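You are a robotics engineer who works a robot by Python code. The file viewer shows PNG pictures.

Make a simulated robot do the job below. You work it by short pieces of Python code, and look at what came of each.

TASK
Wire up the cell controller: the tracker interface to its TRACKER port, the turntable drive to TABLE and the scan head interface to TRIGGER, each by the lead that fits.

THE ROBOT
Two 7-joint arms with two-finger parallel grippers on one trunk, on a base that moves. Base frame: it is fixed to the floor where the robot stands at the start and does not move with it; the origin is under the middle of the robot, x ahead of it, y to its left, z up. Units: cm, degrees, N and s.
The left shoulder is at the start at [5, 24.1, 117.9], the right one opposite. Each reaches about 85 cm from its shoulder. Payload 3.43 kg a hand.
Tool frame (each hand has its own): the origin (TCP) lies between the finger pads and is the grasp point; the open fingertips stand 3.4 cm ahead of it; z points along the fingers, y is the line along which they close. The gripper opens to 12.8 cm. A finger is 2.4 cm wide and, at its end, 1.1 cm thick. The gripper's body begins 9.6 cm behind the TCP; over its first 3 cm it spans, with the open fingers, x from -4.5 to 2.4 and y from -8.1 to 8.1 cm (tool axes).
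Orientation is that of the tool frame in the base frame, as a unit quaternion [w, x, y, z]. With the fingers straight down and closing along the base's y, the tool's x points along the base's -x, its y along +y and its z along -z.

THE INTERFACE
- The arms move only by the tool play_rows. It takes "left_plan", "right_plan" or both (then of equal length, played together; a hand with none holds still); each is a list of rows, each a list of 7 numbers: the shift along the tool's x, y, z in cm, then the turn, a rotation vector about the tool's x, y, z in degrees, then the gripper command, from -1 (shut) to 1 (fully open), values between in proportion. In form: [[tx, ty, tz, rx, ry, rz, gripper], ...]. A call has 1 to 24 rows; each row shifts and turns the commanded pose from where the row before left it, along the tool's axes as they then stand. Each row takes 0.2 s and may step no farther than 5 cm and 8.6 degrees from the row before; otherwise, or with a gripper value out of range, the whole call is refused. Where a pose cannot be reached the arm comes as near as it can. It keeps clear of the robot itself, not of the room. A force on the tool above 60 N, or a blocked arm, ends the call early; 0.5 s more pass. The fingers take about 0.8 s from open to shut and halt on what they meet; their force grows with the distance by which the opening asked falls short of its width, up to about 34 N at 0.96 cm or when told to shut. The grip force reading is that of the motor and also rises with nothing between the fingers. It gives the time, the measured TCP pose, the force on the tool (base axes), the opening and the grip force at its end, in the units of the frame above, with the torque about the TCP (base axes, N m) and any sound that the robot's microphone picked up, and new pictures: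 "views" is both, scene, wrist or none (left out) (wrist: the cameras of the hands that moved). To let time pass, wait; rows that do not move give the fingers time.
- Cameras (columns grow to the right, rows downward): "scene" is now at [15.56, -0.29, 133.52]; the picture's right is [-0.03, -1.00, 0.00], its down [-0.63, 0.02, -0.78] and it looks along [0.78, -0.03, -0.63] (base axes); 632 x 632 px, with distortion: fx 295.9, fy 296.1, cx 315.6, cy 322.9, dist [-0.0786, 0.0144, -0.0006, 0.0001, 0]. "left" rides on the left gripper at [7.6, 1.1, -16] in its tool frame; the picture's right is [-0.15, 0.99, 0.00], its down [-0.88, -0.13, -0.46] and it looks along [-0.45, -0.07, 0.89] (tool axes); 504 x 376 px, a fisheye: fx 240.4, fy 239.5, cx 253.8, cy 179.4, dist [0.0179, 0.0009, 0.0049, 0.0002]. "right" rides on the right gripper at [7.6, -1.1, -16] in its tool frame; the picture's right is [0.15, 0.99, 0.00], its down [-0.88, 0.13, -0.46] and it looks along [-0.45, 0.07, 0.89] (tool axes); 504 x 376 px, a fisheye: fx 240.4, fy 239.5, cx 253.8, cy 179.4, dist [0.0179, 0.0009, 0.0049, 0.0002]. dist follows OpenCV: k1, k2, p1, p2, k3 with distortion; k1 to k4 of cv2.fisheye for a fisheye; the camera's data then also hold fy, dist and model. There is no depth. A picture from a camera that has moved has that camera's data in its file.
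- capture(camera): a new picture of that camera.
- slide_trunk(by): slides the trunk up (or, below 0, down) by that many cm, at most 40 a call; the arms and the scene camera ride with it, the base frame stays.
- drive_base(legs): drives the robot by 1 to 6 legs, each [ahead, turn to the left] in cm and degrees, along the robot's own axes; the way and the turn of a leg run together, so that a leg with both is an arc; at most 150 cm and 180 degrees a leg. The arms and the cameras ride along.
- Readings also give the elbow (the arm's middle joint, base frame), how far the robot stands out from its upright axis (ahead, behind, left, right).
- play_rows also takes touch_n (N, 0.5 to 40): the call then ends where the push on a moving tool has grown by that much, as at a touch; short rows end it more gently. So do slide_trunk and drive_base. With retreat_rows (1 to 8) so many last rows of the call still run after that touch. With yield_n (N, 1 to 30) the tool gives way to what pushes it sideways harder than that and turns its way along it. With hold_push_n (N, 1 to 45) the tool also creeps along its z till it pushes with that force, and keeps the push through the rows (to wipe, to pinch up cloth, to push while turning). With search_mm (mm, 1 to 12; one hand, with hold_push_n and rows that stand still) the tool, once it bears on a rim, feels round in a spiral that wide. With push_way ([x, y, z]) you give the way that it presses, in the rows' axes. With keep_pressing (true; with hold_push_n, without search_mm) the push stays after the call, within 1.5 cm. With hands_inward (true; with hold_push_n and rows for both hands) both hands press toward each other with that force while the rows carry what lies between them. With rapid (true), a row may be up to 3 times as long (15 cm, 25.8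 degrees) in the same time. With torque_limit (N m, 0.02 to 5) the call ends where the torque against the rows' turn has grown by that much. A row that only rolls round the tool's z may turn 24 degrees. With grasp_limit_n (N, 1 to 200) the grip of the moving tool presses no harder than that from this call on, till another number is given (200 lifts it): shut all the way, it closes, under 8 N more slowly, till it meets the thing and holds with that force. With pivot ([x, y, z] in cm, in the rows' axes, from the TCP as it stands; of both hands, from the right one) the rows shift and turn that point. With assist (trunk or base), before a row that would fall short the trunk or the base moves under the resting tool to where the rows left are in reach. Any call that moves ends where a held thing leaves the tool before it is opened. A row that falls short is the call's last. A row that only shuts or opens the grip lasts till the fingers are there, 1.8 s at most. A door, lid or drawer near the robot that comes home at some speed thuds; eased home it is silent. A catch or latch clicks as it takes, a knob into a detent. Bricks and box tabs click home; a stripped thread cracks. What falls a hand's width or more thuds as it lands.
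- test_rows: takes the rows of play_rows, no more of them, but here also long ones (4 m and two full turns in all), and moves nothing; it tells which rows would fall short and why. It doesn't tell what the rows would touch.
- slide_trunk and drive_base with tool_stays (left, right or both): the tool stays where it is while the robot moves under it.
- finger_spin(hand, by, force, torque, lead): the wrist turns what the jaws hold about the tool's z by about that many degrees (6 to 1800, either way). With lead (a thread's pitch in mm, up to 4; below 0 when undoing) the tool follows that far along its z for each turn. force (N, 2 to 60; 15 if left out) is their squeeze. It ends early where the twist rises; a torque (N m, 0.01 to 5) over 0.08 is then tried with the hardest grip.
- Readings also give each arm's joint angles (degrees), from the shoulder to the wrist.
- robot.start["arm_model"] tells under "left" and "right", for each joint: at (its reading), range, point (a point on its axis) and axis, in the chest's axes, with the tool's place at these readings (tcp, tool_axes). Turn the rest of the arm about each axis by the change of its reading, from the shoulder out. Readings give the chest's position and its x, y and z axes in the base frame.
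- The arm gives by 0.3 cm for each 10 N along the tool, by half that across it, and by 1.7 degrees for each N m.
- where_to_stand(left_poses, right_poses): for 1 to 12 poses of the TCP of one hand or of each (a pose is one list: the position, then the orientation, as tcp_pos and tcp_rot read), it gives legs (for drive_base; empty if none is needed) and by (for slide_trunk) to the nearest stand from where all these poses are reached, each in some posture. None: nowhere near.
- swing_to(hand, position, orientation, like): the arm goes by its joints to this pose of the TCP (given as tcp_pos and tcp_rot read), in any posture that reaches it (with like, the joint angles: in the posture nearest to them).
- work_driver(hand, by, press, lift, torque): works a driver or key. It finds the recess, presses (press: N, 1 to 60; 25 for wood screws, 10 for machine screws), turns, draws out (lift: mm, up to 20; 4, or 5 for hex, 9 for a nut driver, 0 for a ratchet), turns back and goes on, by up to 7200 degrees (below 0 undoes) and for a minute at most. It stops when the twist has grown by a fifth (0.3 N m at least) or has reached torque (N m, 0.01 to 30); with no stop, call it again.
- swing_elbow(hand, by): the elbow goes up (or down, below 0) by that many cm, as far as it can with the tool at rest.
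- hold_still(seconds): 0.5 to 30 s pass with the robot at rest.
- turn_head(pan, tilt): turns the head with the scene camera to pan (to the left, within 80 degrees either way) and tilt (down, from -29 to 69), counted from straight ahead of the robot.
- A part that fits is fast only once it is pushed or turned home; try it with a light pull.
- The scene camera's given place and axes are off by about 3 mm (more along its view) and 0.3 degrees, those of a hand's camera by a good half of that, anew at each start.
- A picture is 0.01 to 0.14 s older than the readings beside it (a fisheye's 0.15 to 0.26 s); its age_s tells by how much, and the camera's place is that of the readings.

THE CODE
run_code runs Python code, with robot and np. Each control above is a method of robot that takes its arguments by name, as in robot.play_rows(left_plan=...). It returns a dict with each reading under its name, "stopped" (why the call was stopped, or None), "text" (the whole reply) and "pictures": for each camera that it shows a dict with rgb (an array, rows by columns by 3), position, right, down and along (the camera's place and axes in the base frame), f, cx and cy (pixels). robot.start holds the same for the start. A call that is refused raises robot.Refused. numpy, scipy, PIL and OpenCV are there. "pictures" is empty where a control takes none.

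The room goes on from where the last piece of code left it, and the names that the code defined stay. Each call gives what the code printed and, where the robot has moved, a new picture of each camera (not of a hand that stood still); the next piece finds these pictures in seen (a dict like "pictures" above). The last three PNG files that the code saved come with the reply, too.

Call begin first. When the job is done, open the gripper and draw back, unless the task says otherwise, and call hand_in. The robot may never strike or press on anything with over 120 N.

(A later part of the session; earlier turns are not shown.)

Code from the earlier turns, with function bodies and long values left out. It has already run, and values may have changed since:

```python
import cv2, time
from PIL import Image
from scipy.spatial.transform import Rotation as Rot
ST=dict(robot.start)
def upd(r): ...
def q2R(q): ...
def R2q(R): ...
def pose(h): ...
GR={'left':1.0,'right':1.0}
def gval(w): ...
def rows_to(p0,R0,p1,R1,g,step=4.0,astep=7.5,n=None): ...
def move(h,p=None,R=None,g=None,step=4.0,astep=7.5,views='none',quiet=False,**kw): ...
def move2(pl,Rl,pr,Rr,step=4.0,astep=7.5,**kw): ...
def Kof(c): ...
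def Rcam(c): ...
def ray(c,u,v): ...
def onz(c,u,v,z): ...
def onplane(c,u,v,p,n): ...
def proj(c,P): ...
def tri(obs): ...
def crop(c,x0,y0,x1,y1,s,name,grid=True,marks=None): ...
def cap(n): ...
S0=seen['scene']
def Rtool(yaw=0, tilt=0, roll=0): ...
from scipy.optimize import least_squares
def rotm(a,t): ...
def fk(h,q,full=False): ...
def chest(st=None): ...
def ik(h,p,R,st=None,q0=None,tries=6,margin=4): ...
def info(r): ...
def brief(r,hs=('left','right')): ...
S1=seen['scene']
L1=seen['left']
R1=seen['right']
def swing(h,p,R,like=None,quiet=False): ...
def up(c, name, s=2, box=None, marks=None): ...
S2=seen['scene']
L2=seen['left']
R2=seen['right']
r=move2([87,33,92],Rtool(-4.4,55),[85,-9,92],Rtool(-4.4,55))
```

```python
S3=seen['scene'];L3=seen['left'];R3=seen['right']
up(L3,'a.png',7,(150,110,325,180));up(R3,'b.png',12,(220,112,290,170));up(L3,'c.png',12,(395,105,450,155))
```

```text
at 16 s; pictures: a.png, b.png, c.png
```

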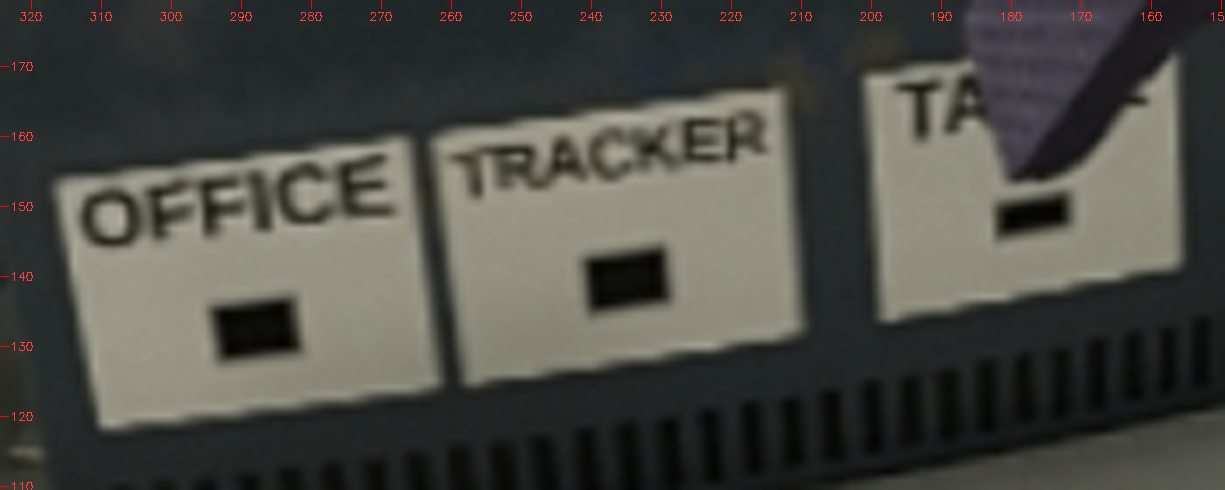

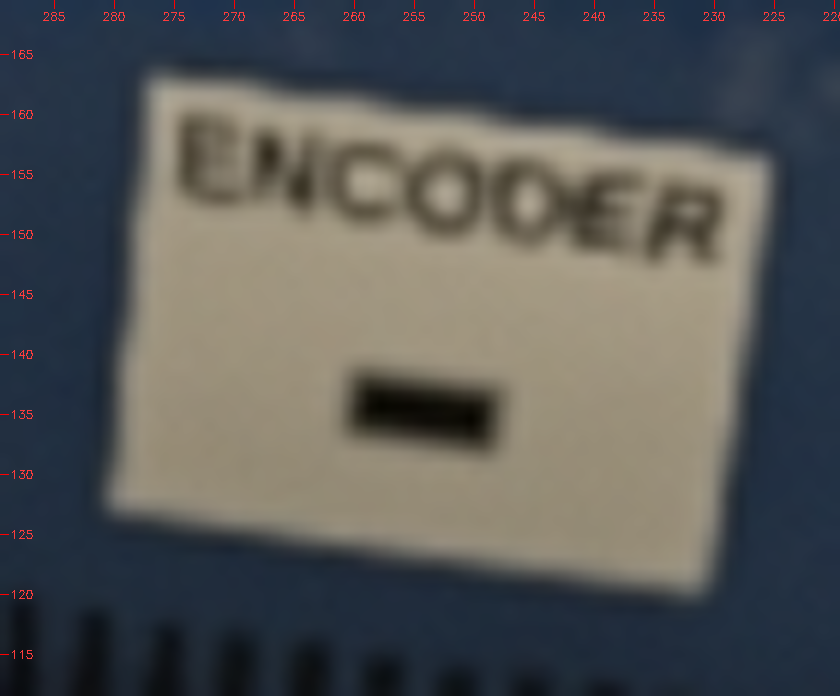

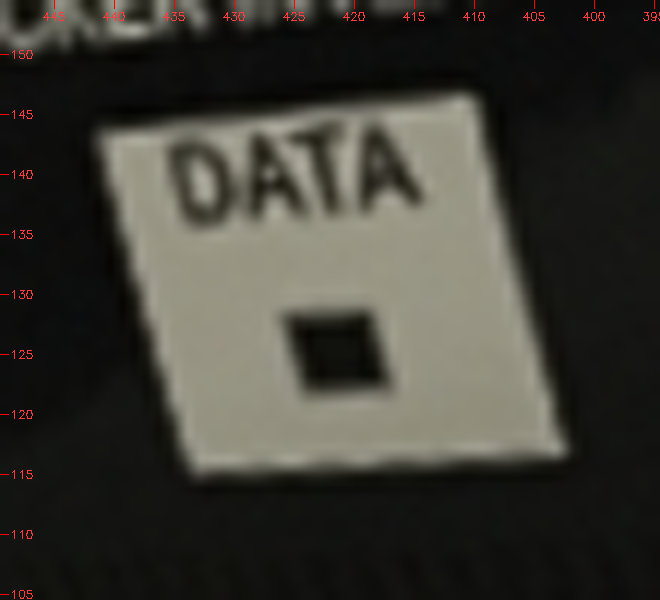

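```python
print(onz(R2,248,132,83.3),onz(R2,273,120,83.3),onz(R2,228,104,83.3),onz(R2,252,90,83.3))
r=move2([75,30,100],Rtool(-4.4,30),[70,-20,100],Rtool(0,40))
def ikshow(h,p,R):
    e,q=ik(h,p,R,q0=ST[h+'_joint angles']);print(h,round(e,2),q.round(0),fk(h,q,True)[2][3]);return q
ikshow('right',[60,-37.5,89],Rtool(35,45));ikshow('left',[57,3,90],Rtool(-4,10));ikshow('left',[56,0,90],Rtool(-94,20))
r=move2([58,4,90],Rtool(-30,15),[60,-37.5,89.5],Rtool(30,40))
```

```text
[ 62.48 -38.07  83.3 ] [ 61.61 -35.23  83.3 ] [ 58.97 -39.36  83.3 ] [ 58.03 -36.69  83.3 ]
left p [75.0, 29.58, 99.92] q [0.259, 0.034, 0.965, -0.008] F [-0.7, 0.2, -0.6] T [-0.02, -0.02, 0.05] open 12.79 gf 0.1
right p [69.87, -19.88, 99.96] q [0.343, 0.0, 0.939, -0.001] F [0.0, 0.1, -0.2] T [0.02, -0.02, 0.02] open 12.8 gf 0.1
right 0.0 [ 118.  111. -133.  111.  109.  -44.  -52.] [ -3.05 -53.56  -5.74]
left 0.0 [ 100.    6. -107.  115.   82.  -74.  110.] [35.67 25.7   4.62]
left 0.0 [  95.   18. -107.  117.   84.  -55.   11.] [35.02 31.78  2.17]
left p [57.73, 3.93, 90.04] q [0.127, 0.255, 0.958, -0.033] F [-0.9, 0.5, 0.7] T [0.0, -0.03, -0.02] open 12.79 gf 0.1
right p [59.91, -37.48, 89.49] q [0.331, -0.241, 0.908, 0.091] F [-0.5, 0.2, 0.1] T [-0.01, -0.02, 0.0] open 12.8 gf 0.0
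at 20 s; pictures: scene, right, left
```

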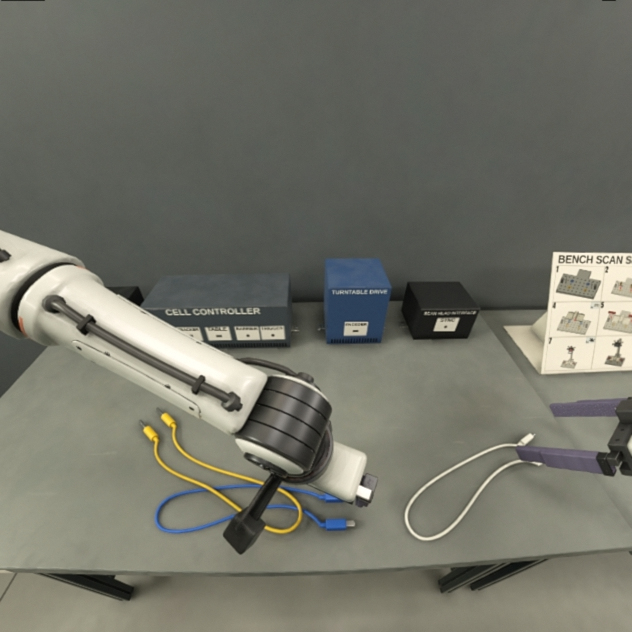

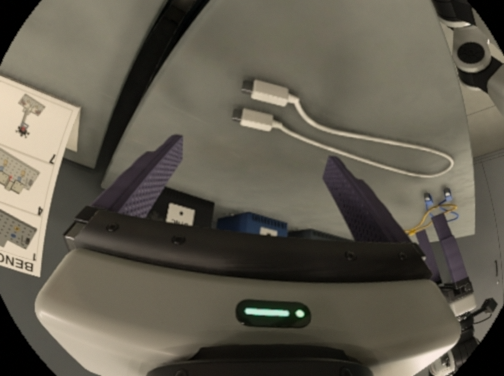

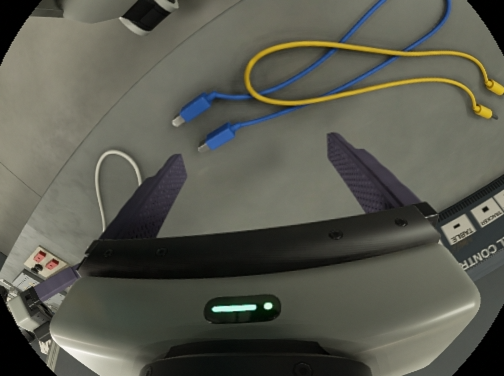

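```python
S4=seen['scene'];L4=seen['left'];R4=seen['right']
up(R4,'a.png',12,(222,70,312,140));up(L4,'b.png',12,(162,88,252,160));crop(S3,500,420,570,475,14,'c.png')
```

```text
at 20 s; pictures: a.png, b.png, c.png
```

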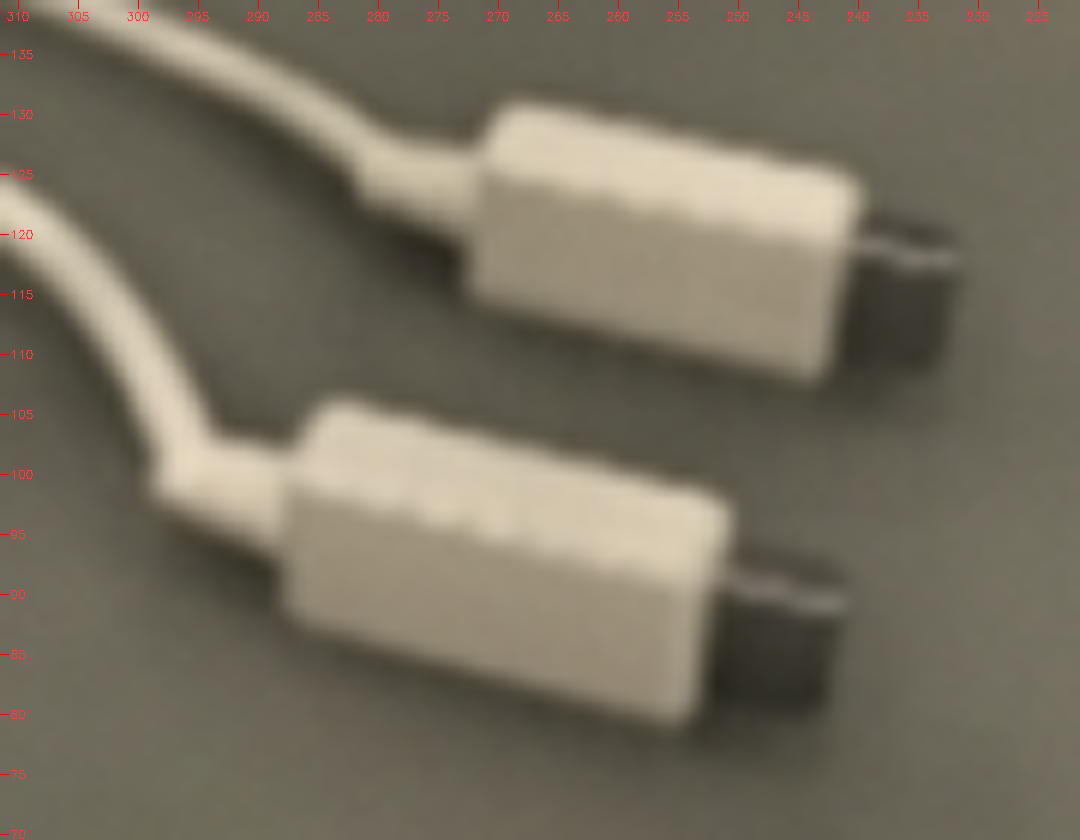

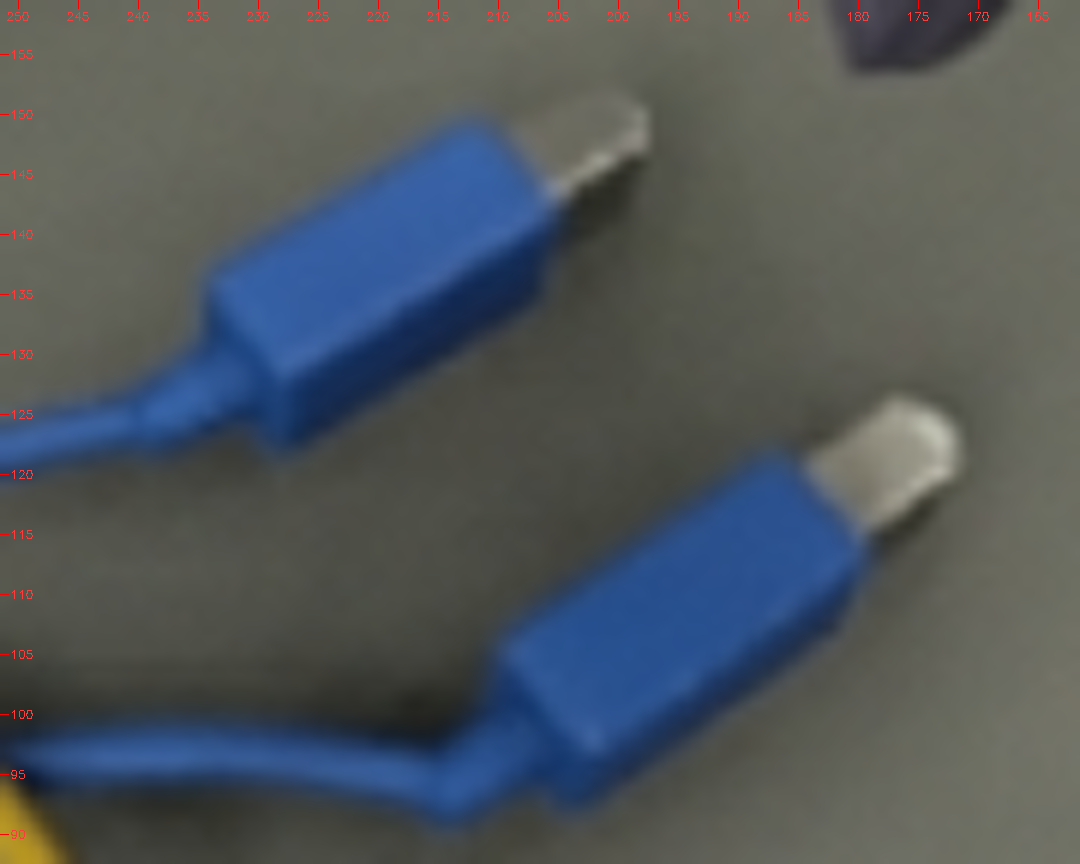

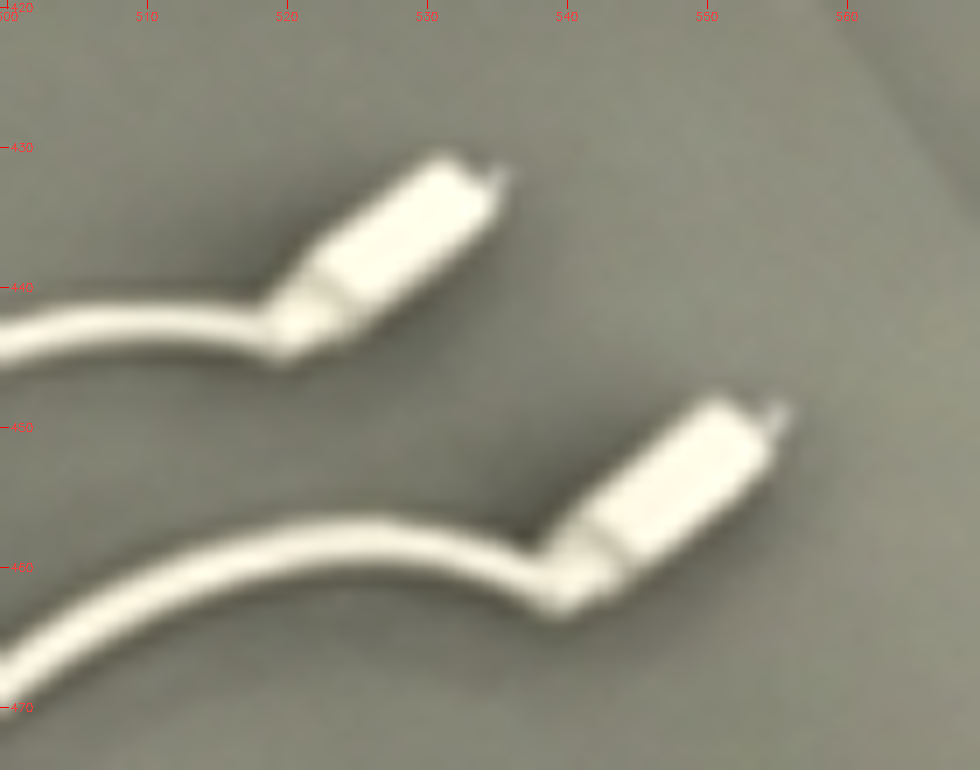

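```python
PORT={}
PORT['DATA']=tri([(L3,421.5,125),(S0,134.5,276),(S1,115,308)])
PORT['TRACKER']=tri([(L3,235,139.5),(S0,206.5,280.5),(S1,201,311)])
PORT['TABLE']=tri([(L3,177,148.7),(S0,228.5,281),(R3,467,175)])
PORT['TRIGGER']=tri([(L3,94,165),(S0,270.5,281.5),(R3,409,160)])
PORT['ENCODER']=tri([(R3,254.3,135.3),(S0,336.5,281.5),(L3,24,183)])
PORT['SYNC']=tri([(R3,80.5,121),(S0,411,282),(R4,181,212)])
for k,v in PORT.items():print(k,v)
PORT={k:v[0] for k,v in PORT.items()}
VIEWS=[('left',L3),('right',R3)]
def snap(hs=('left','right')):
    robot.hold_still(seconds=0.5)
    out=[]
    for h in hs:
        c=cap(h);VIEWS.append((h,c));out.append(c)
    return out
r=move2([62,15,100],Rtool(-4,30),[65,-30,100],Rtool(0,30))
r=move2([88,50,92],Rtool(10,45),[85,-28,92],Rtool(-15,45))
a=snap();up(a[0],'a.png');up(a[1],'b.png')
```

```text
DATA (array([100.05,  55.9 ,  86.19]), [0.32, 0.31, 0.15])
TRACKER (array([94.42, 30.38, 86.94]), [0.36, 0.3, 0.11])
TABLE (array([94.31, 23.45, 86.69]), [0.35, 0.38, 0.2])
TRIGGER (array([93.43, 10.52, 86.59]), [0.33, 0.41, 0.2])
ENCODER (array([92.77, -9.49, 86.57]), [0.23, 0.38, 0.35])
SYNC (array([ 92.06, -32.35,  86.5 ]), [0.28, 0.34, 0.35])
left p [62.28, 15.38, 99.96] q [0.257, 0.036, 0.966, -0.011] F [0.1, 0.1, 0.2] T [-0.01, -0.03, -0.01] open 12.79 gf 0.0
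right p [65.33, -30.05, 99.74] q [0.258, -0.003, 0.966, -0.003] F [0.5, -0.4, 0.0] T [0.01, 0.01, 0.05] open 12.8 gf 0.0
left p [87.98, 50.09, 92.15] q [0.381, -0.078, 0.921, 0.034] F [-0.1, 0.2, 0.1] T [-0.01, 0.03, -0.01] open 12.79 gf 0.0
right p [84.83, -28.13, 92.16] q [0.378, 0.121, 0.917, -0.048] F [0.4, -0.5, 0.1] T [-0.01, -0.01, 0.01] open 12.8 gf 0.1
at 25 s; pictures: scene, right, left, a.png, b.png
```

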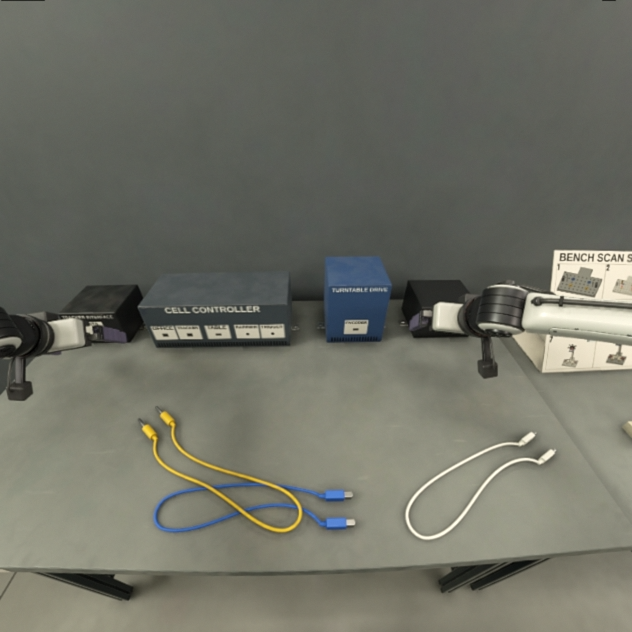

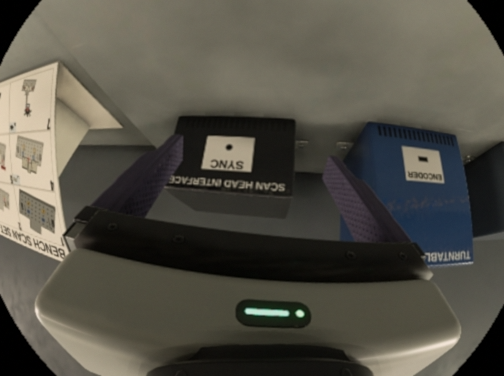

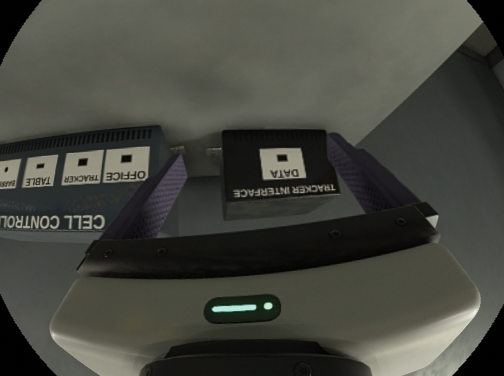

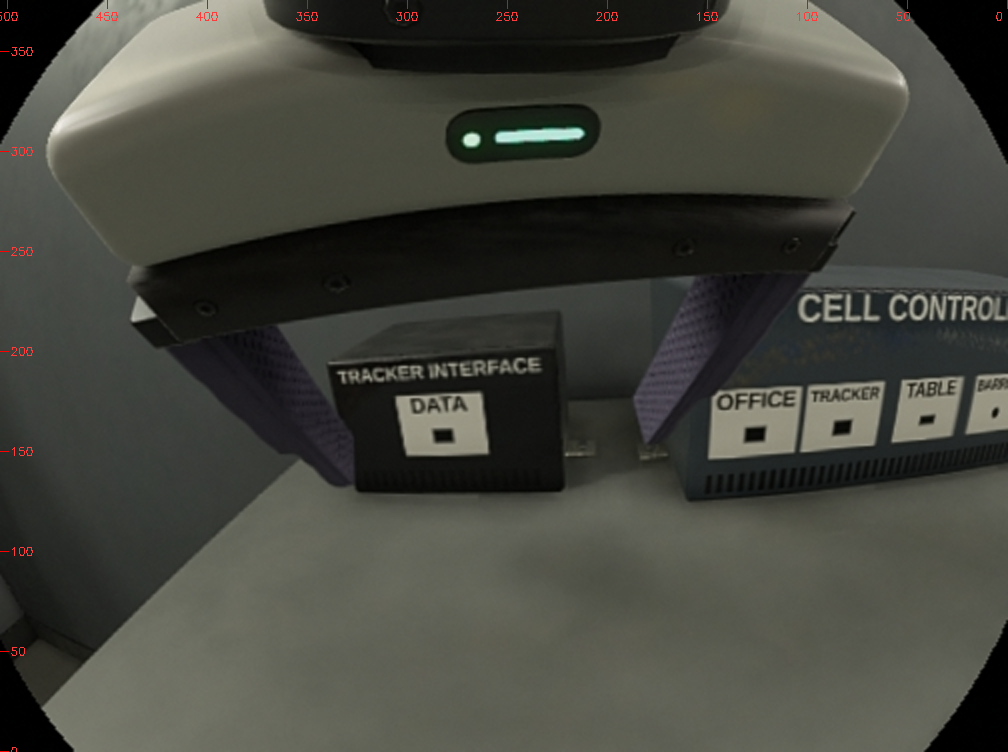

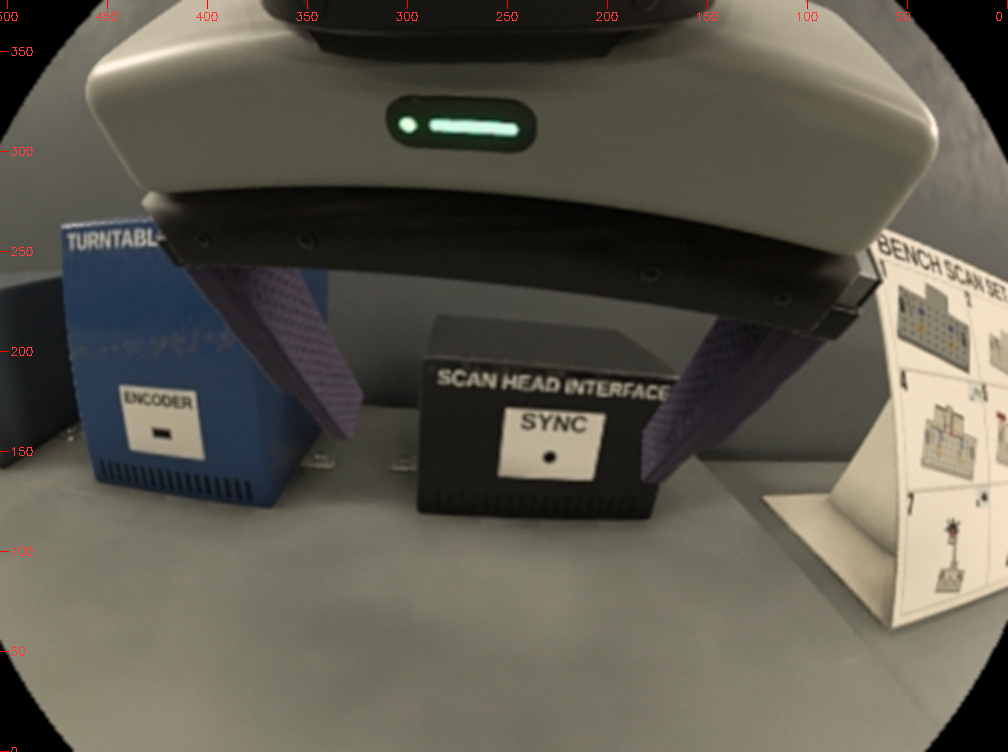

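```python
def snap(hs=('left','right')):
    upd(robot.hold_still(seconds=0.5))
    out=[]
    for h in hs:
        c=cap(h);VIEWS.append((h,c));out.append(c)
    return out
for pl,yl,tl,pr,yr,tr in [([91,55,91],-4,35,[85,-32,91],-4,25),([86,42,93],-25,45,[84,-20,92],20,45),([87,30,91],-4,25,[86,-9,91],-4,25),([85,22,92],-25,40,[84,-14,95],-20,35)]:
    r=move2(pl,Rtool(yl,tl),pr,Rtool(yr,tr));snap()
r=move2([84,40,94],Rtool(20,45),[85,5,92],Rtool(15,40));snap()
r=move2([82,45,96],Rtool(0,45),[86,12,91],Rtool(-4,35));snap()
```

```text
left p [90.93, 54.93, 90.93] q [0.302, 0.027, 0.953, -0.01] F [0.4, 0.9, -0.6] T [-0.03, -0.01, -0.03] open 12.79 gf 0.1
right p [84.77, -31.87, 91.03] q [0.215, 0.036, 0.976, -0.007] F [0.1, 0.3, 0.5] T [0.01, 0.01, 0.01] open 12.8 gf 0.1
left p [86.12, 41.72, 92.99] q [0.375, 0.198, 0.902, -0.078] F [-0.4, 0.1, 0.0] T [0.02, 0.03, 0.01] open 12.79 gf 0.1
right p [84.13, -20.01, 91.81] q [0.38, -0.159, 0.909, 0.066] F [-1.0, -0.2, -0.5] T [0.03, 0.01, -0.01] open 12.8 gf 0.0
left p [86.96, 29.97, 91.03] q [0.215, 0.034, 0.976, -0.006] F [-0.8, 0.6, 0.9] T [-0.04, -0.02, -0.02] open 12.79 gf 0.1
right p [85.69, -8.82, 91.1] q [0.214, 0.033, 0.976, -0.008] F [-0.2, 0.5, 0.1] T [-0.01, -0.04, 0.02] open 12.8 gf 0.1
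left p [84.96, 22.03, 91.92] q [0.332, 0.205, 0.918, -0.074] F [0.9, -0.8, -0.2] T [-0.04, -0.01, 0.0] open 12.79 gf 0.0
right p [83.9, -13.93, 95.02] q [0.299, 0.166, 0.938, -0.055] F [1.0, 0.1, -0.8] T [0.01, -0.02, 0.03] open 12.8 gf 0.0
left p [84.1, 40.08, 93.87] q [0.377, -0.162, 0.91, 0.066] F [0.4, -0.7, 0.5] T [-0.02, 0.04, 0.0] open 12.79 gf 0.1
right p [84.98, 4.92, 92.04] q [0.34, -0.123, 0.931, 0.047] F [0.3, -0.6, -0.2] T [-0.04, 0.0, 0.0] open 12.8 gf 0.0
left p [82.07, 45.14, 96.16] q [0.386, -0.003, 0.923, -0.002] F [0.7, -0.1, -0.2] T [-0.04, 0.0, 0.02] open 12.79 gf 0.0
right p [85.9, 12.12, 91.12] q [0.298, 0.03, 0.954, -0.009] F [-0.5, 0.6, 0.1] T [0.05, 0.02, 0.01] open 12.8 gf 0.2
at 37 s; pictures: scene, right, left
```

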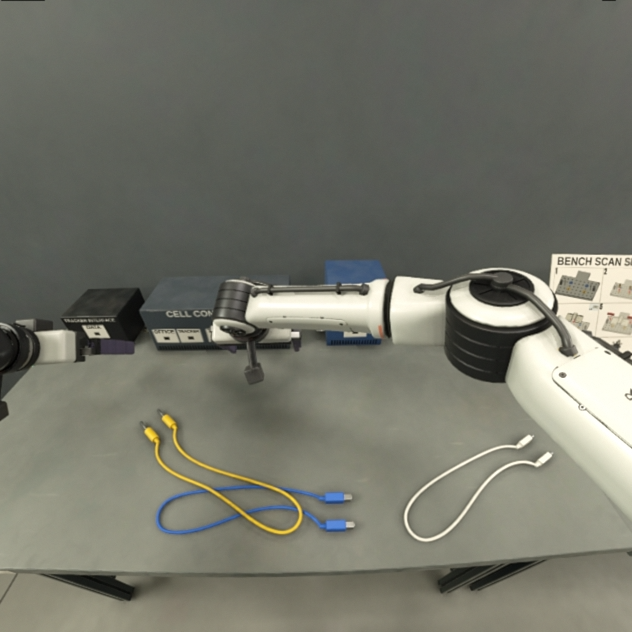

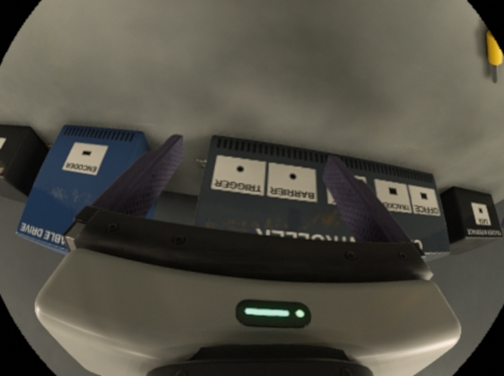

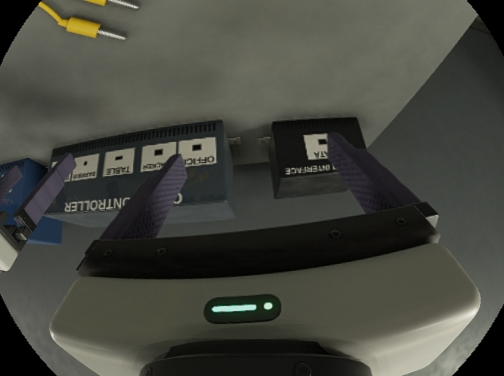

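```python
HD=-4.4
NI=np.array([np.cos(np.radians(HD)),np.sin(np.radians(HD)),0]);TL=np.array([-NI[1],NI[0],0]);UP=np.array([0,0,1.])
PORT['OFFICE']=PORT['TRACKER']+TL*5.5;PORT['BARRIER']=PORT['TRIGGER']+TL*5.8
def rect(c,P,a,b,w=3.0,hh=3.0,res=0.025):
    xs=np.arange(-w/2,w/2+1e-6,res);ys=np.arange(-hh/2,hh/2+1e-6,res)
    X,Y=np.meshgrid(xs,ys);Q=np.array(P)+X[...,None]*a+Y[...,None]*b
    uv=proj(c,Q.reshape(-1,3)).reshape(*X.shape,2).astype(np.float32)
    return cv2.remap(c['rgb'],uv[...,0],uv[...,1],cv2.INTER_CUBIC),X,Y
from scipy import ndimage as ndi
def findport(c,P,w=3.2,hh=2.4):
    uv=proj(c,P)[0];H,W=c['rgb'].shape[:2]
    if not(10<uv[0]<W-10 and 10<uv[1]<H-10):return None
    im,X,Y=rect(c,P,-TL,-UP,w,hh);g=im.astype(float).mean(2)
    hi=np.percentile(g,70);lo=g.min()
    if hi<90 or lo>0.55*hi:return None
    lab,n=ndi.label(g<(hi+lo)/2);best=None
    for i in range(1,n+1):
        m=lab==i
        if m[0].any() or m[-1].any() or m[:,0].any() or m[:,-1].any():continue
        if m.sum()*0.025**2<0.08:continue
        d=np.hypot(X[m].mean(),Y[m].mean())
        if best is None or d<best[0]:best=(d,m)
    if best is None or best[0]>0.9:return None
    m=best[1];md=ndi.binary_dilation(m,iterations=7);ring=ndi.binary_dilation(m,iterations=14)&~md
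    bg=np.median(g[ring])
    if np.percentile(g[ring],3)<0.75*bg:return None
    wt=np.clip(bg-g,0,None)*md;x=(X*wt).sum()/wt.sum();y=(Y*wt).sum()/wt.sum()
    Q=np.array(P)-TL*x-UP*y
    return dict(Q=Q,uv=proj(c,Q)[0],w=m.any(0).sum()*.025,h=m.any(1).sum()*.025,im=im)
OBS=[];tiles={k:[] for k in PORT}
for i,(h,c) in enumerate(VIEWS):
    for k,P in PORT.items():
        if np.linalg.norm(P-c['position'])>48:continue
        f=findport(c,P)
        if f: OBS.append((i,k,f['uv']));tiles[k].append(f['im']);print(i,h,k,f['Q'],round(f['w'],2),round(f['h'],2),round(np.linalg.norm(P-c['position'])))
mx=max(len(v) for v in tiles.values());sh=tiles['DATA'][0].shape
Image.fromarray(np.vstack([np.hstack(v+[np.zeros(sh,np.uint8)]*(mx-len(v))) for v in tiles.values()])).save('a.png')
```

```text
0 left DATA [100.02  55.5   86.21] 1.35 0.98 38
0 left TRACKER [94.41 30.21 86.58] 1.33 0.92 26
0 left TRIGGER [93.39 10.08 86.29] 0.73 0.73 35
0 left OFFICE [94.85 36.05 86.62] 1.3 0.9 26
0 left BARRIER [93.86 16.1  86.33] 0.73 0.73 32
1 right TABLE [94.28 23.07 86.63] 1.18 0.52 43
1 right TRIGGER [93.41 10.3  86.59] 0.68 0.68 33
1 right ENCODER [92.75 -9.72 86.64] 1.33 0.55 27
1 right SYNC [ 92.03 -32.74  86.63] 0.68 0.65 35
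1 right BARRIER [93.87 16.28 86.59] 0.68 0.68 37
2 left DATA [100.    55.26  85.89] 1.35 0.98 32
2 left TRACKER [94.45 30.82 86.56] 1.3 0.92 31
2 left TABLE [94.32 23.59 86.34] 1.3 0.58 36
2 left OFFICE [94.9  36.63 86.58] 1.28 0.9 29
3 right ENCODER [92.76 -9.66 86.25] 1.33 0.55 31
3 right SYNC [ 92.02 -32.81  86.3 ] 0.7 0.7 28
4 left TRACKER [94.48 31.14 86.66] 1.25 0.9 35
4 left TABLE [94.33 23.65 86.35] 1.3 0.58 41
4 left BARRIER [93.88 16.44 86.24] 0.8 0.73 47
5 right ENCODER [92.76 -9.58 86.24] 1.25 0.58 35
5 right SYNC [ 92.03 -32.72  86.27] 0.7 0.68 26
6 left TRACKER [94.44 30.62 86.51] 1.25 0.88 32
6 left TRIGGER [93.4  10.13 86.15] 0.8 0.68 46
6 left OFFICE [94.89 36.47 86.54] 1.28 0.92 30
7 right TRIGGER [93.44 10.71 86.25] 0.65 0.55 46
7 right ENCODER [92.77 -9.54 86.27] 1.3 0.55 32
7 right SYNC [ 92.03 -32.65  86.22] 0.73 0.73 26
8 left DATA [100.06  55.95  85.74] 1.35 0.98 39
8 left TRACKER [94.42 30.37 86.78] 1.28 0.9 26
8 left TABLE [94.31 23.41 86.43] 1.33 0.55 27
8 left TRIGGER [93.42 10.42 86.28] 0.73 0.7 33
8 left OFFICE [94.86 36.16 86.82] 1.25 0.9 26
9 right TABLE [94.29 23.17 86.33] 1.23 0.55 43
9 right TRIGGER [93.41 10.37 86.23] 0.68 0.65 33
9 right ENCODER [92.75 -9.76 86.33] 1.33 0.55 26
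9 right SYNC [ 92.01 -32.92  86.3 ] 0.65 0.65 34
9 right BARRIER [93.88 16.38 86.23] 0.68 0.65 37
10 left TRACKER [94.41 30.27 86.62] 1.3 0.9 27
10 left TABLE [94.31 23.35 86.35] 1.33 0.58 27
10 left TRIGGER [93.41 10.37 86.22] 0.73 0.7 32
10 left OFFICE [94.86 36.07 86.65] 1.28 0.92 28
10 left BARRIER [93.87 16.35 86.26] 0.73 0.7 30
11 right TRIGGER [93.41 10.3  86.24] 0.68 0.65 36
11 right ENCODER [92.74 -9.82 86.32] 1.33 0.52 29
11 right BARRIER [93.87 16.29 86.23] 0.65 0.68 40
12 left DATA [100.03  55.64  85.82] 1.33 0.95 40
12 left TRACKER [94.42 30.42 86.55] 1.3 0.9 30
12 left TABLE [94.31 23.41 86.31] 1.35 0.58 32
12 left TRIGGER [93.42 10.4  86.21] 0.73 0.73 38
12 left OFFICE [94.87 36.25 86.57] 1.3 0.9 30
12 left BARRIER [93.88 16.39 86.23] 0.75 0.73 35
13 right TRIGGER [93.41 10.36 86.28] 0.68 0.68 29
13 right ENCODER [92.76 -9.66 86.36] 1.33 0.55 28
13 right OFFICE [94.8  35.29 86.55] 1.08 0.88 46
13 right BARRIER [93.87 16.33 86.27] 0.68 0.62 32
14 left TRACKER [94.43 30.5  86.62] 1.28 0.9 36
14 left TABLE [94.3  23.32 86.38] 1.33 0.58 40
14 left OFFICE [94.88 36.36 86.64] 1.28 0.88 35
14 left BARRIER [93.87 16.27 86.3 ] 0.7 0.73 44
15 right TRACKER [94.37 29.81 86.63] 1.2 0.85 33
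15 right TRIGGER [93.4  10.24 86.29] 0.7 0.68 27
15 right ENCODER [92.74 -9.88 86.34] 1.28 0.52 34
15 right OFFICE [94.82 35.64 86.64] 1.18 0.82 37
15 right BARRIER [93.87 16.25 86.3 ] 0.68 0.65 27
at 37 s; pictures: a.png
```

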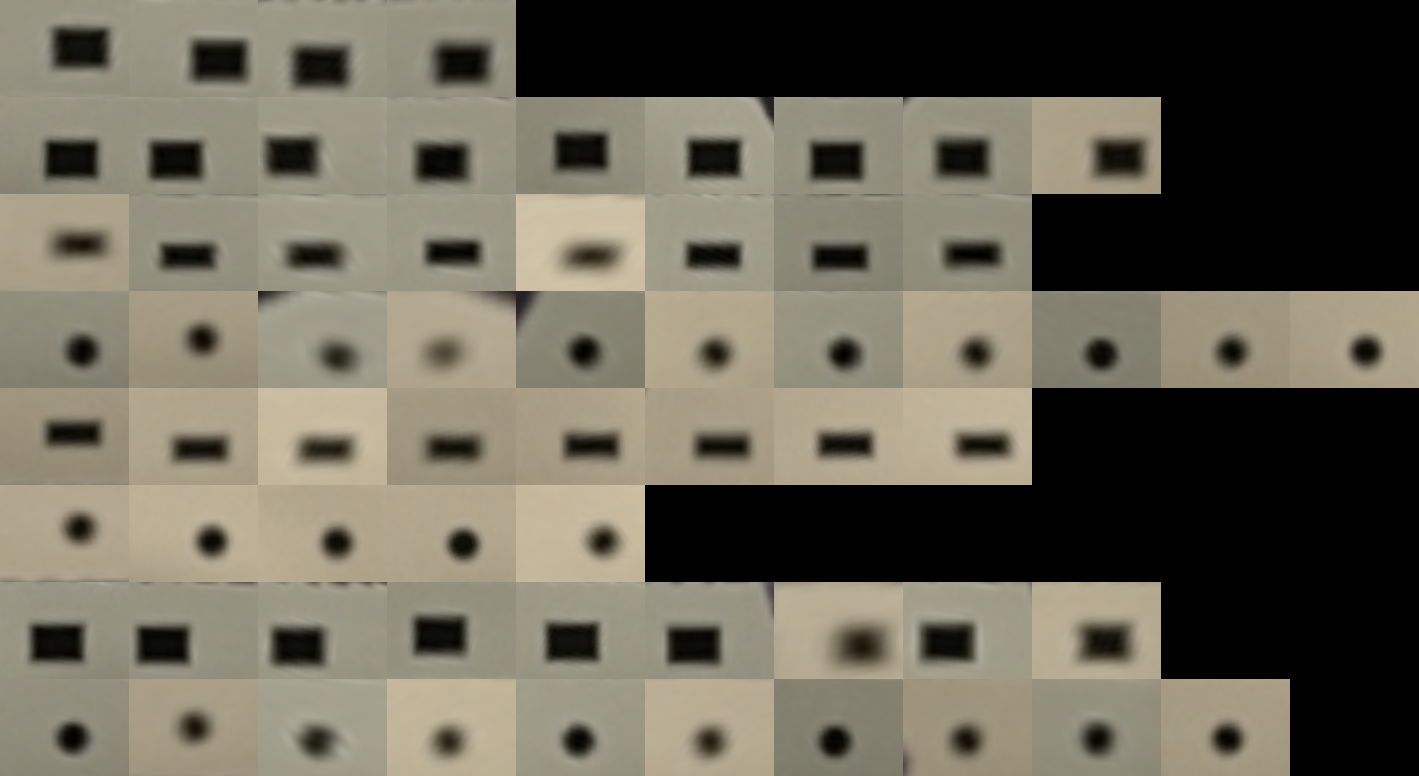

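```python
CAL={'left':np.zeros(6),'right':np.zeros(6)}
def corr(c,d):
    c2=dict(c);R=Rcam(c);c2['position']=np.array(c['position'])+R@d[:3]
    R2=R@Rot.from_rotvec(np.radians(d[3:])).as_matrix();c2['right'],c2['down'],c2['along']=R2.T;return c2
def BA(obs,names,show=True):
    def f(x):
        cal={'left':x[:6],'right':x[6:12]};P=x[12:].reshape(-1,3);res=[]
        for i,k,uv in obs:
            h,c=VIEWS[i];res+=list((proj(corr(c,cal[h]),P[names.index(k)])[0]-uv)/0.3)
        pr=np.array([.17]*3+[.2]*3)
        return np.r_[res,x[:6]/pr,x[6:12]/pr]
    o=least_squares(f,np.r_[np.zeros(12),np.ravel([PORT[k] for k in names])],loss='soft_l1')
    sd=np.sqrt(np.diag(np.linalg.inv(o.jac.T@o.jac)))
    print('rms px',np.sqrt(np.mean(o.fun[:-12]**2))*.3);print(o.x[:6],sd[:6]);print(o.x[6:12],sd[6:12])
    for j,k in enumerate(names):print(k,o.x[12+3*j:15+3*j],sd[12+3*j:15+3*j])
    return o
names=list(PORT)
obs=[o for o in OBS if o[0]>1]
o=BA(obs,names)
for j,k in enumerate(names):PORT[k]=o.x[12+3*j:15+3*j].copy()
CAL={'left':o.x[:6].copy(),'right':o.x[6:12].copy()}
res=o.fun[:-12].reshape(-1,2)*.3
for i in range(2,len(VIEWS)):print(i,VIEWS[i][0],res[[j for j,a in enumerate(obs) if a[0]==i]].mean(0))
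d=PORT['OFFICE']-PORT['TRIGGER'];print(np.degrees(np.arctan2(-d[0],d[1])))
```

```text
rms px 0.31394311543050707
[-0.02 -0.19  0.01  0.01 -0.08 -0.03] [0.07 0.11 0.04 0.11 0.1  0.04]
[ 0.08 -0.12  0.03  0.21 -0.08  0.11] [0.07 0.11 0.06 0.16 0.1  0.04]
DATA [98.99 54.98 86.1 ] [0.16 0.09 0.12]
TRACKER [94.95 30.28 86.09] [0.07 0.06 0.1 ]
TABLE [94.38 23.31 86.09] [0.07 0.07 0.09]
TRIGGER [93.32 10.35 86.07] [0.06 0.06 0.09]
ENCODER [92.55 -9.73 86.18] [0.06 0.06 0.1 ]
SYNC [ 91.69 -32.68  86.2 ] [0.1  0.07 0.1 ]
OFFICE [95.42 36.23 86.1 ] [0.08 0.07 0.1 ]
BARRIER [93.81 16.32 86.07] [0.06 0.06 0.1 ]
2 left [-0.37 -0.01]
3 right [0.1  0.02]
4 left [-0.09  0.04]
5 right [ 0.02 -0.11]
6 left [0.71 0.28]
7 right [-0.66  0.18]
8 left [-0.23 -0.24]
9 right [-0.07 -0.01]
10 left [-0.08  0.09]
11 right [ 0.2  -0.22]
12 left [0.03 0.13]
13 right [-0.17  0.09]
14 left [ 0.67 -0.32]
15 right [0.22 0.04]
-4.631686233775475
at 37 s; pictures: none, as the robot has not moved
```

```python
def cam(h):
    c=cap(h);return corr(c,CAL[h]) if h in CAL else c
def grip(h,g,n=1,**kw):
    GR[h]=g;r=upd(robot.play_rows(**{h+'_plan':[[0,0,0,0,0,0,g]]*n},**kw));brief(r,(h,));return r
GR['left']=-1;GR['right']=-1
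r=move2([68,50,89],Rtool(0,0),[72,-3,89],Rtool(0,0))
for h in('left','right'):
    p,R=pose(h)
    r=move(h,p+[0,0,-2.5],R)
    p,R=pose(h)
    r=move(h,p+[0,0,-2.0],R,step=0.15,touch_n=2.5)
    r=upd(robot.hold_still(seconds=0.6));brief(r,(h,))
    c=cam(h);globals()['T_'+h]=(c,pose(h))
    p,R=pose(h);move(h,p+[0,0,3],R,quiet=True)
up(T_left[0],'a.png',8,(200,100,310,190));up(T_right[0],'b.png',8,(200,100,310,190))
```

```text
left p [67.82, 49.83, 89.04] q [-0.002, 0.002, 1.0, 0.002] F [-0.4, -0.3, -0.4] T [0.0, 0.05, -0.02] open 0.0 gf 26.8
right p [72.11, -3.23, 88.94] q [0.001, 0.004, 1.0, 0.001] F [0.5, 0.4, -0.2] T [0.02, -0.04, 0.02] open 0.02 gf 27.0
left p [68.1, 49.86, 86.54] q [-0.003, 0.002, 1.0, 0.002] F [0.6, 0.3, 0.2] T [0.0, 0.0, 0.05] open 0.0 gf 26.7
left p [67.86, 49.89, 85.38] q [-0.002, 0.002, 1.0, 0.002] F [0.3, -0.4, 0.2] T [-0.02, -0.02, -0.02] open 0.0 gf 26.7
STOPPED: stopped in row 11 (left hand): the force on the tool changed by as much as was asked; the commanded pose now lies on the row's line, as far along as the tool got
  >> stopped in row 11 (left hand): the force on the tool changed by as much as was asked; the commanded pose now lies on the row's line, as far along as the tool got
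left p [67.84, 49.77, 85.34] q [-0.002, 0.002, 1.0, 0.002] F [-0.3, -0.9, 0.3] T [0.0, -0.01, 0.04] open 0.0 gf 26.2
right p [72.17, -3.32, 86.33] q [0.001, 0.005, 1.0, 0.001] F [-0.4, -0.5, -0.4] T [0.01, 0.01, -0.02] open 0.02 gf 26.6
right p [72.2, -3.29, 85.37] q [0.001, 0.004, 1.0, 0.001] F [-0.2, 0.0, 0.3] T [-0.01, 0.0, -0.03] open 0.02 gf 26.2
STOPPED: stopped in row 9 (right hand): the force on the tool changed by as much as was asked; the commanded pose now lies on the row's line, as far along as the tool got
  >> stopped in row 9 (right hand): the force on the tool changed by as much as was asked; the commanded pose now lies on the row's line, as far along as the tool got
right p [72.21, -3.18, 85.39] q [0.001, 0.004, 1.0, 0.001] F [-0.2, -0.1, 0.9] T [0.01, -0.03, -0.03] open 0.02 gf 26.1
at 48 s; pictures: scene, right, left, a.png, b.png
```

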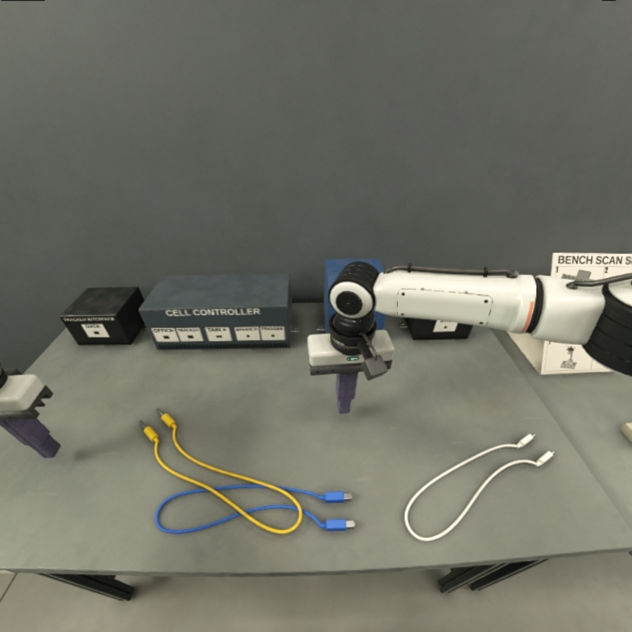

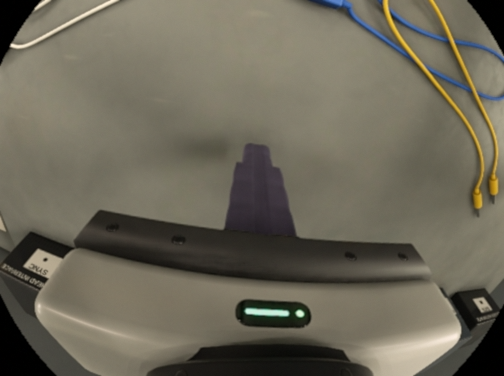

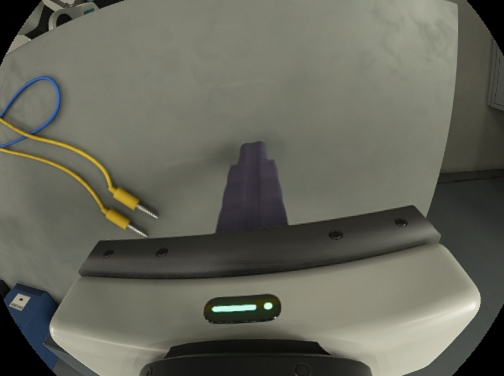

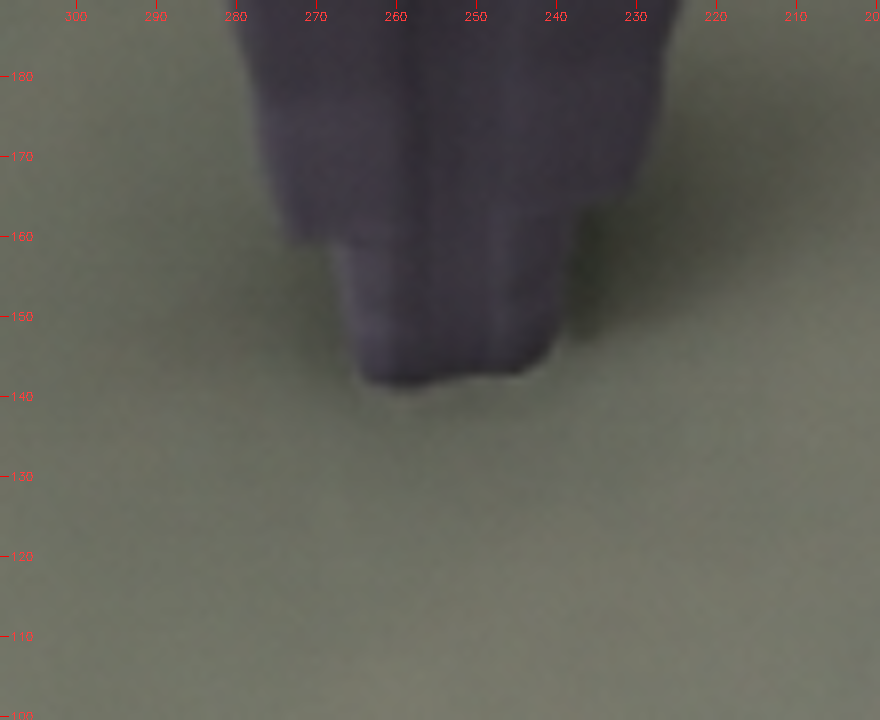

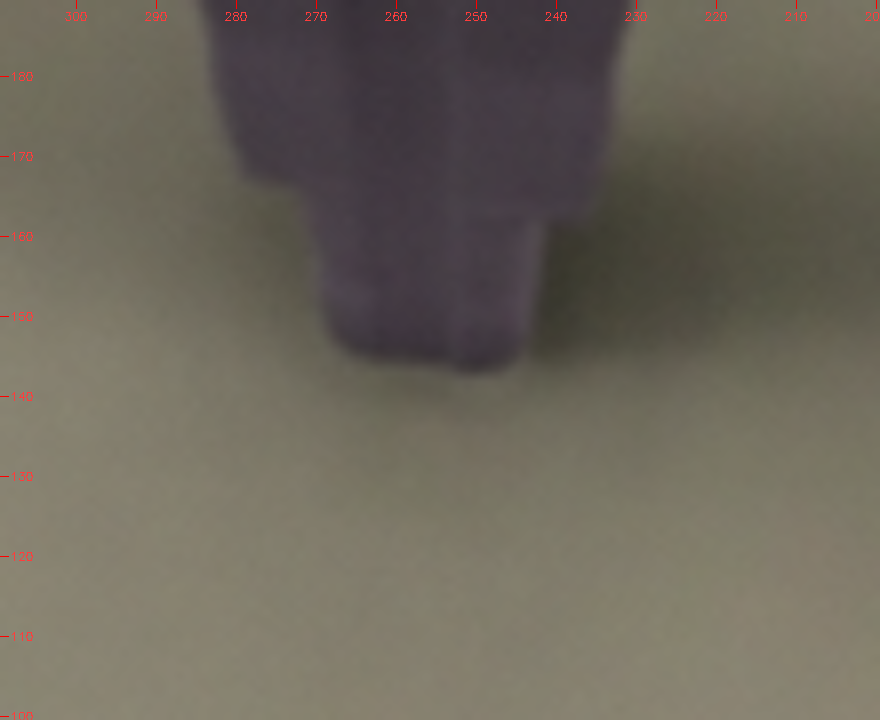

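```python
ZT=82.0
for h,(c,(p,R)) in (('left',T_left),('right',T_right)):
    print(h,proj(c,[p+R@np.array(v) for v in ([1.2,0,3.4],[1.2,1.1,3.4],[1.2,-1.1,3.4],[1.2,1.1,2.5],[1.2,-1.1,2.5],[1.2,6.4,3.4],[-1.2,6.4,3.4],[1.2,-6.4,3.4],[-1.2,-6.4,3.4])]))
up(R3,'a.png',10,(300,135,370,200));up(R3,'b.png',10,(140,120,210,185))
def topview(c,x0,x1,y0,y1,name,z=82.3,res=0.06,marks=None,gs=5):
    xs=np.arange(x1,x0,-res);ys=np.arange(y1,y0,-res);Y,X=np.meshgrid(ys,xs)
    uv=proj(c,np.c_[X.ravel(),Y.ravel(),np.full(X.size,z)]).reshape(*X.shape,2).astype(np.float32)
    im=cv2.remap(c['rgb'],uv[...,0],uv[...,1],cv2.INTER_CUBIC)
    for x in np.arange(np.ceil(x0/gs)*gs,x1,gs):
        r_=int((x1-x)/res);cv2.putText(im,'%g'%x,(2,r_+4),0,.4,(255,60,60),1)
        for y in np.arange(np.ceil(y0/gs)*gs,y1,gs): cv2.circle(im,(int((y1-y)/res),r_),1,(255,0,0),-1)
    for y in np.arange(np.ceil(y0/gs)*gs,y1,gs): cv2.putText(im,'%g'%y,(int((y1-y)/res)-8,12),0,.4,(255,60,60),1)
    if marks is not None:
        for m in marks: cv2.drawMarker(im,(int((y1-m[1])/res),int((x1-m[0])/res)),(255,0,255),0,9,1)
    Image.fromarray(im).save(name)
topview(seen['scene'],42,102,-50,68,'c.png',res=0.09)
```

```text
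left [[252.67 145.12]
 [265.54 143.35]
 [239.88 146.95]
 [266.   146.86]
 [239.26 150.58]
 [326.56 135.82]
 [327.34 161.22]
 [181.49 156.07]
 [188.33 179.75]]
right [[255.19 147.66]
 [267.99 149.45]
 [242.3  145.92]
 [268.59 153.18]
 [241.81 149.52]
 [326.54 158.35]
 [319.73 182.01]
 [181.25 138.49]
 [180.6  163.82]]
at 48 s; pictures: a.png, b.png, c.png
```

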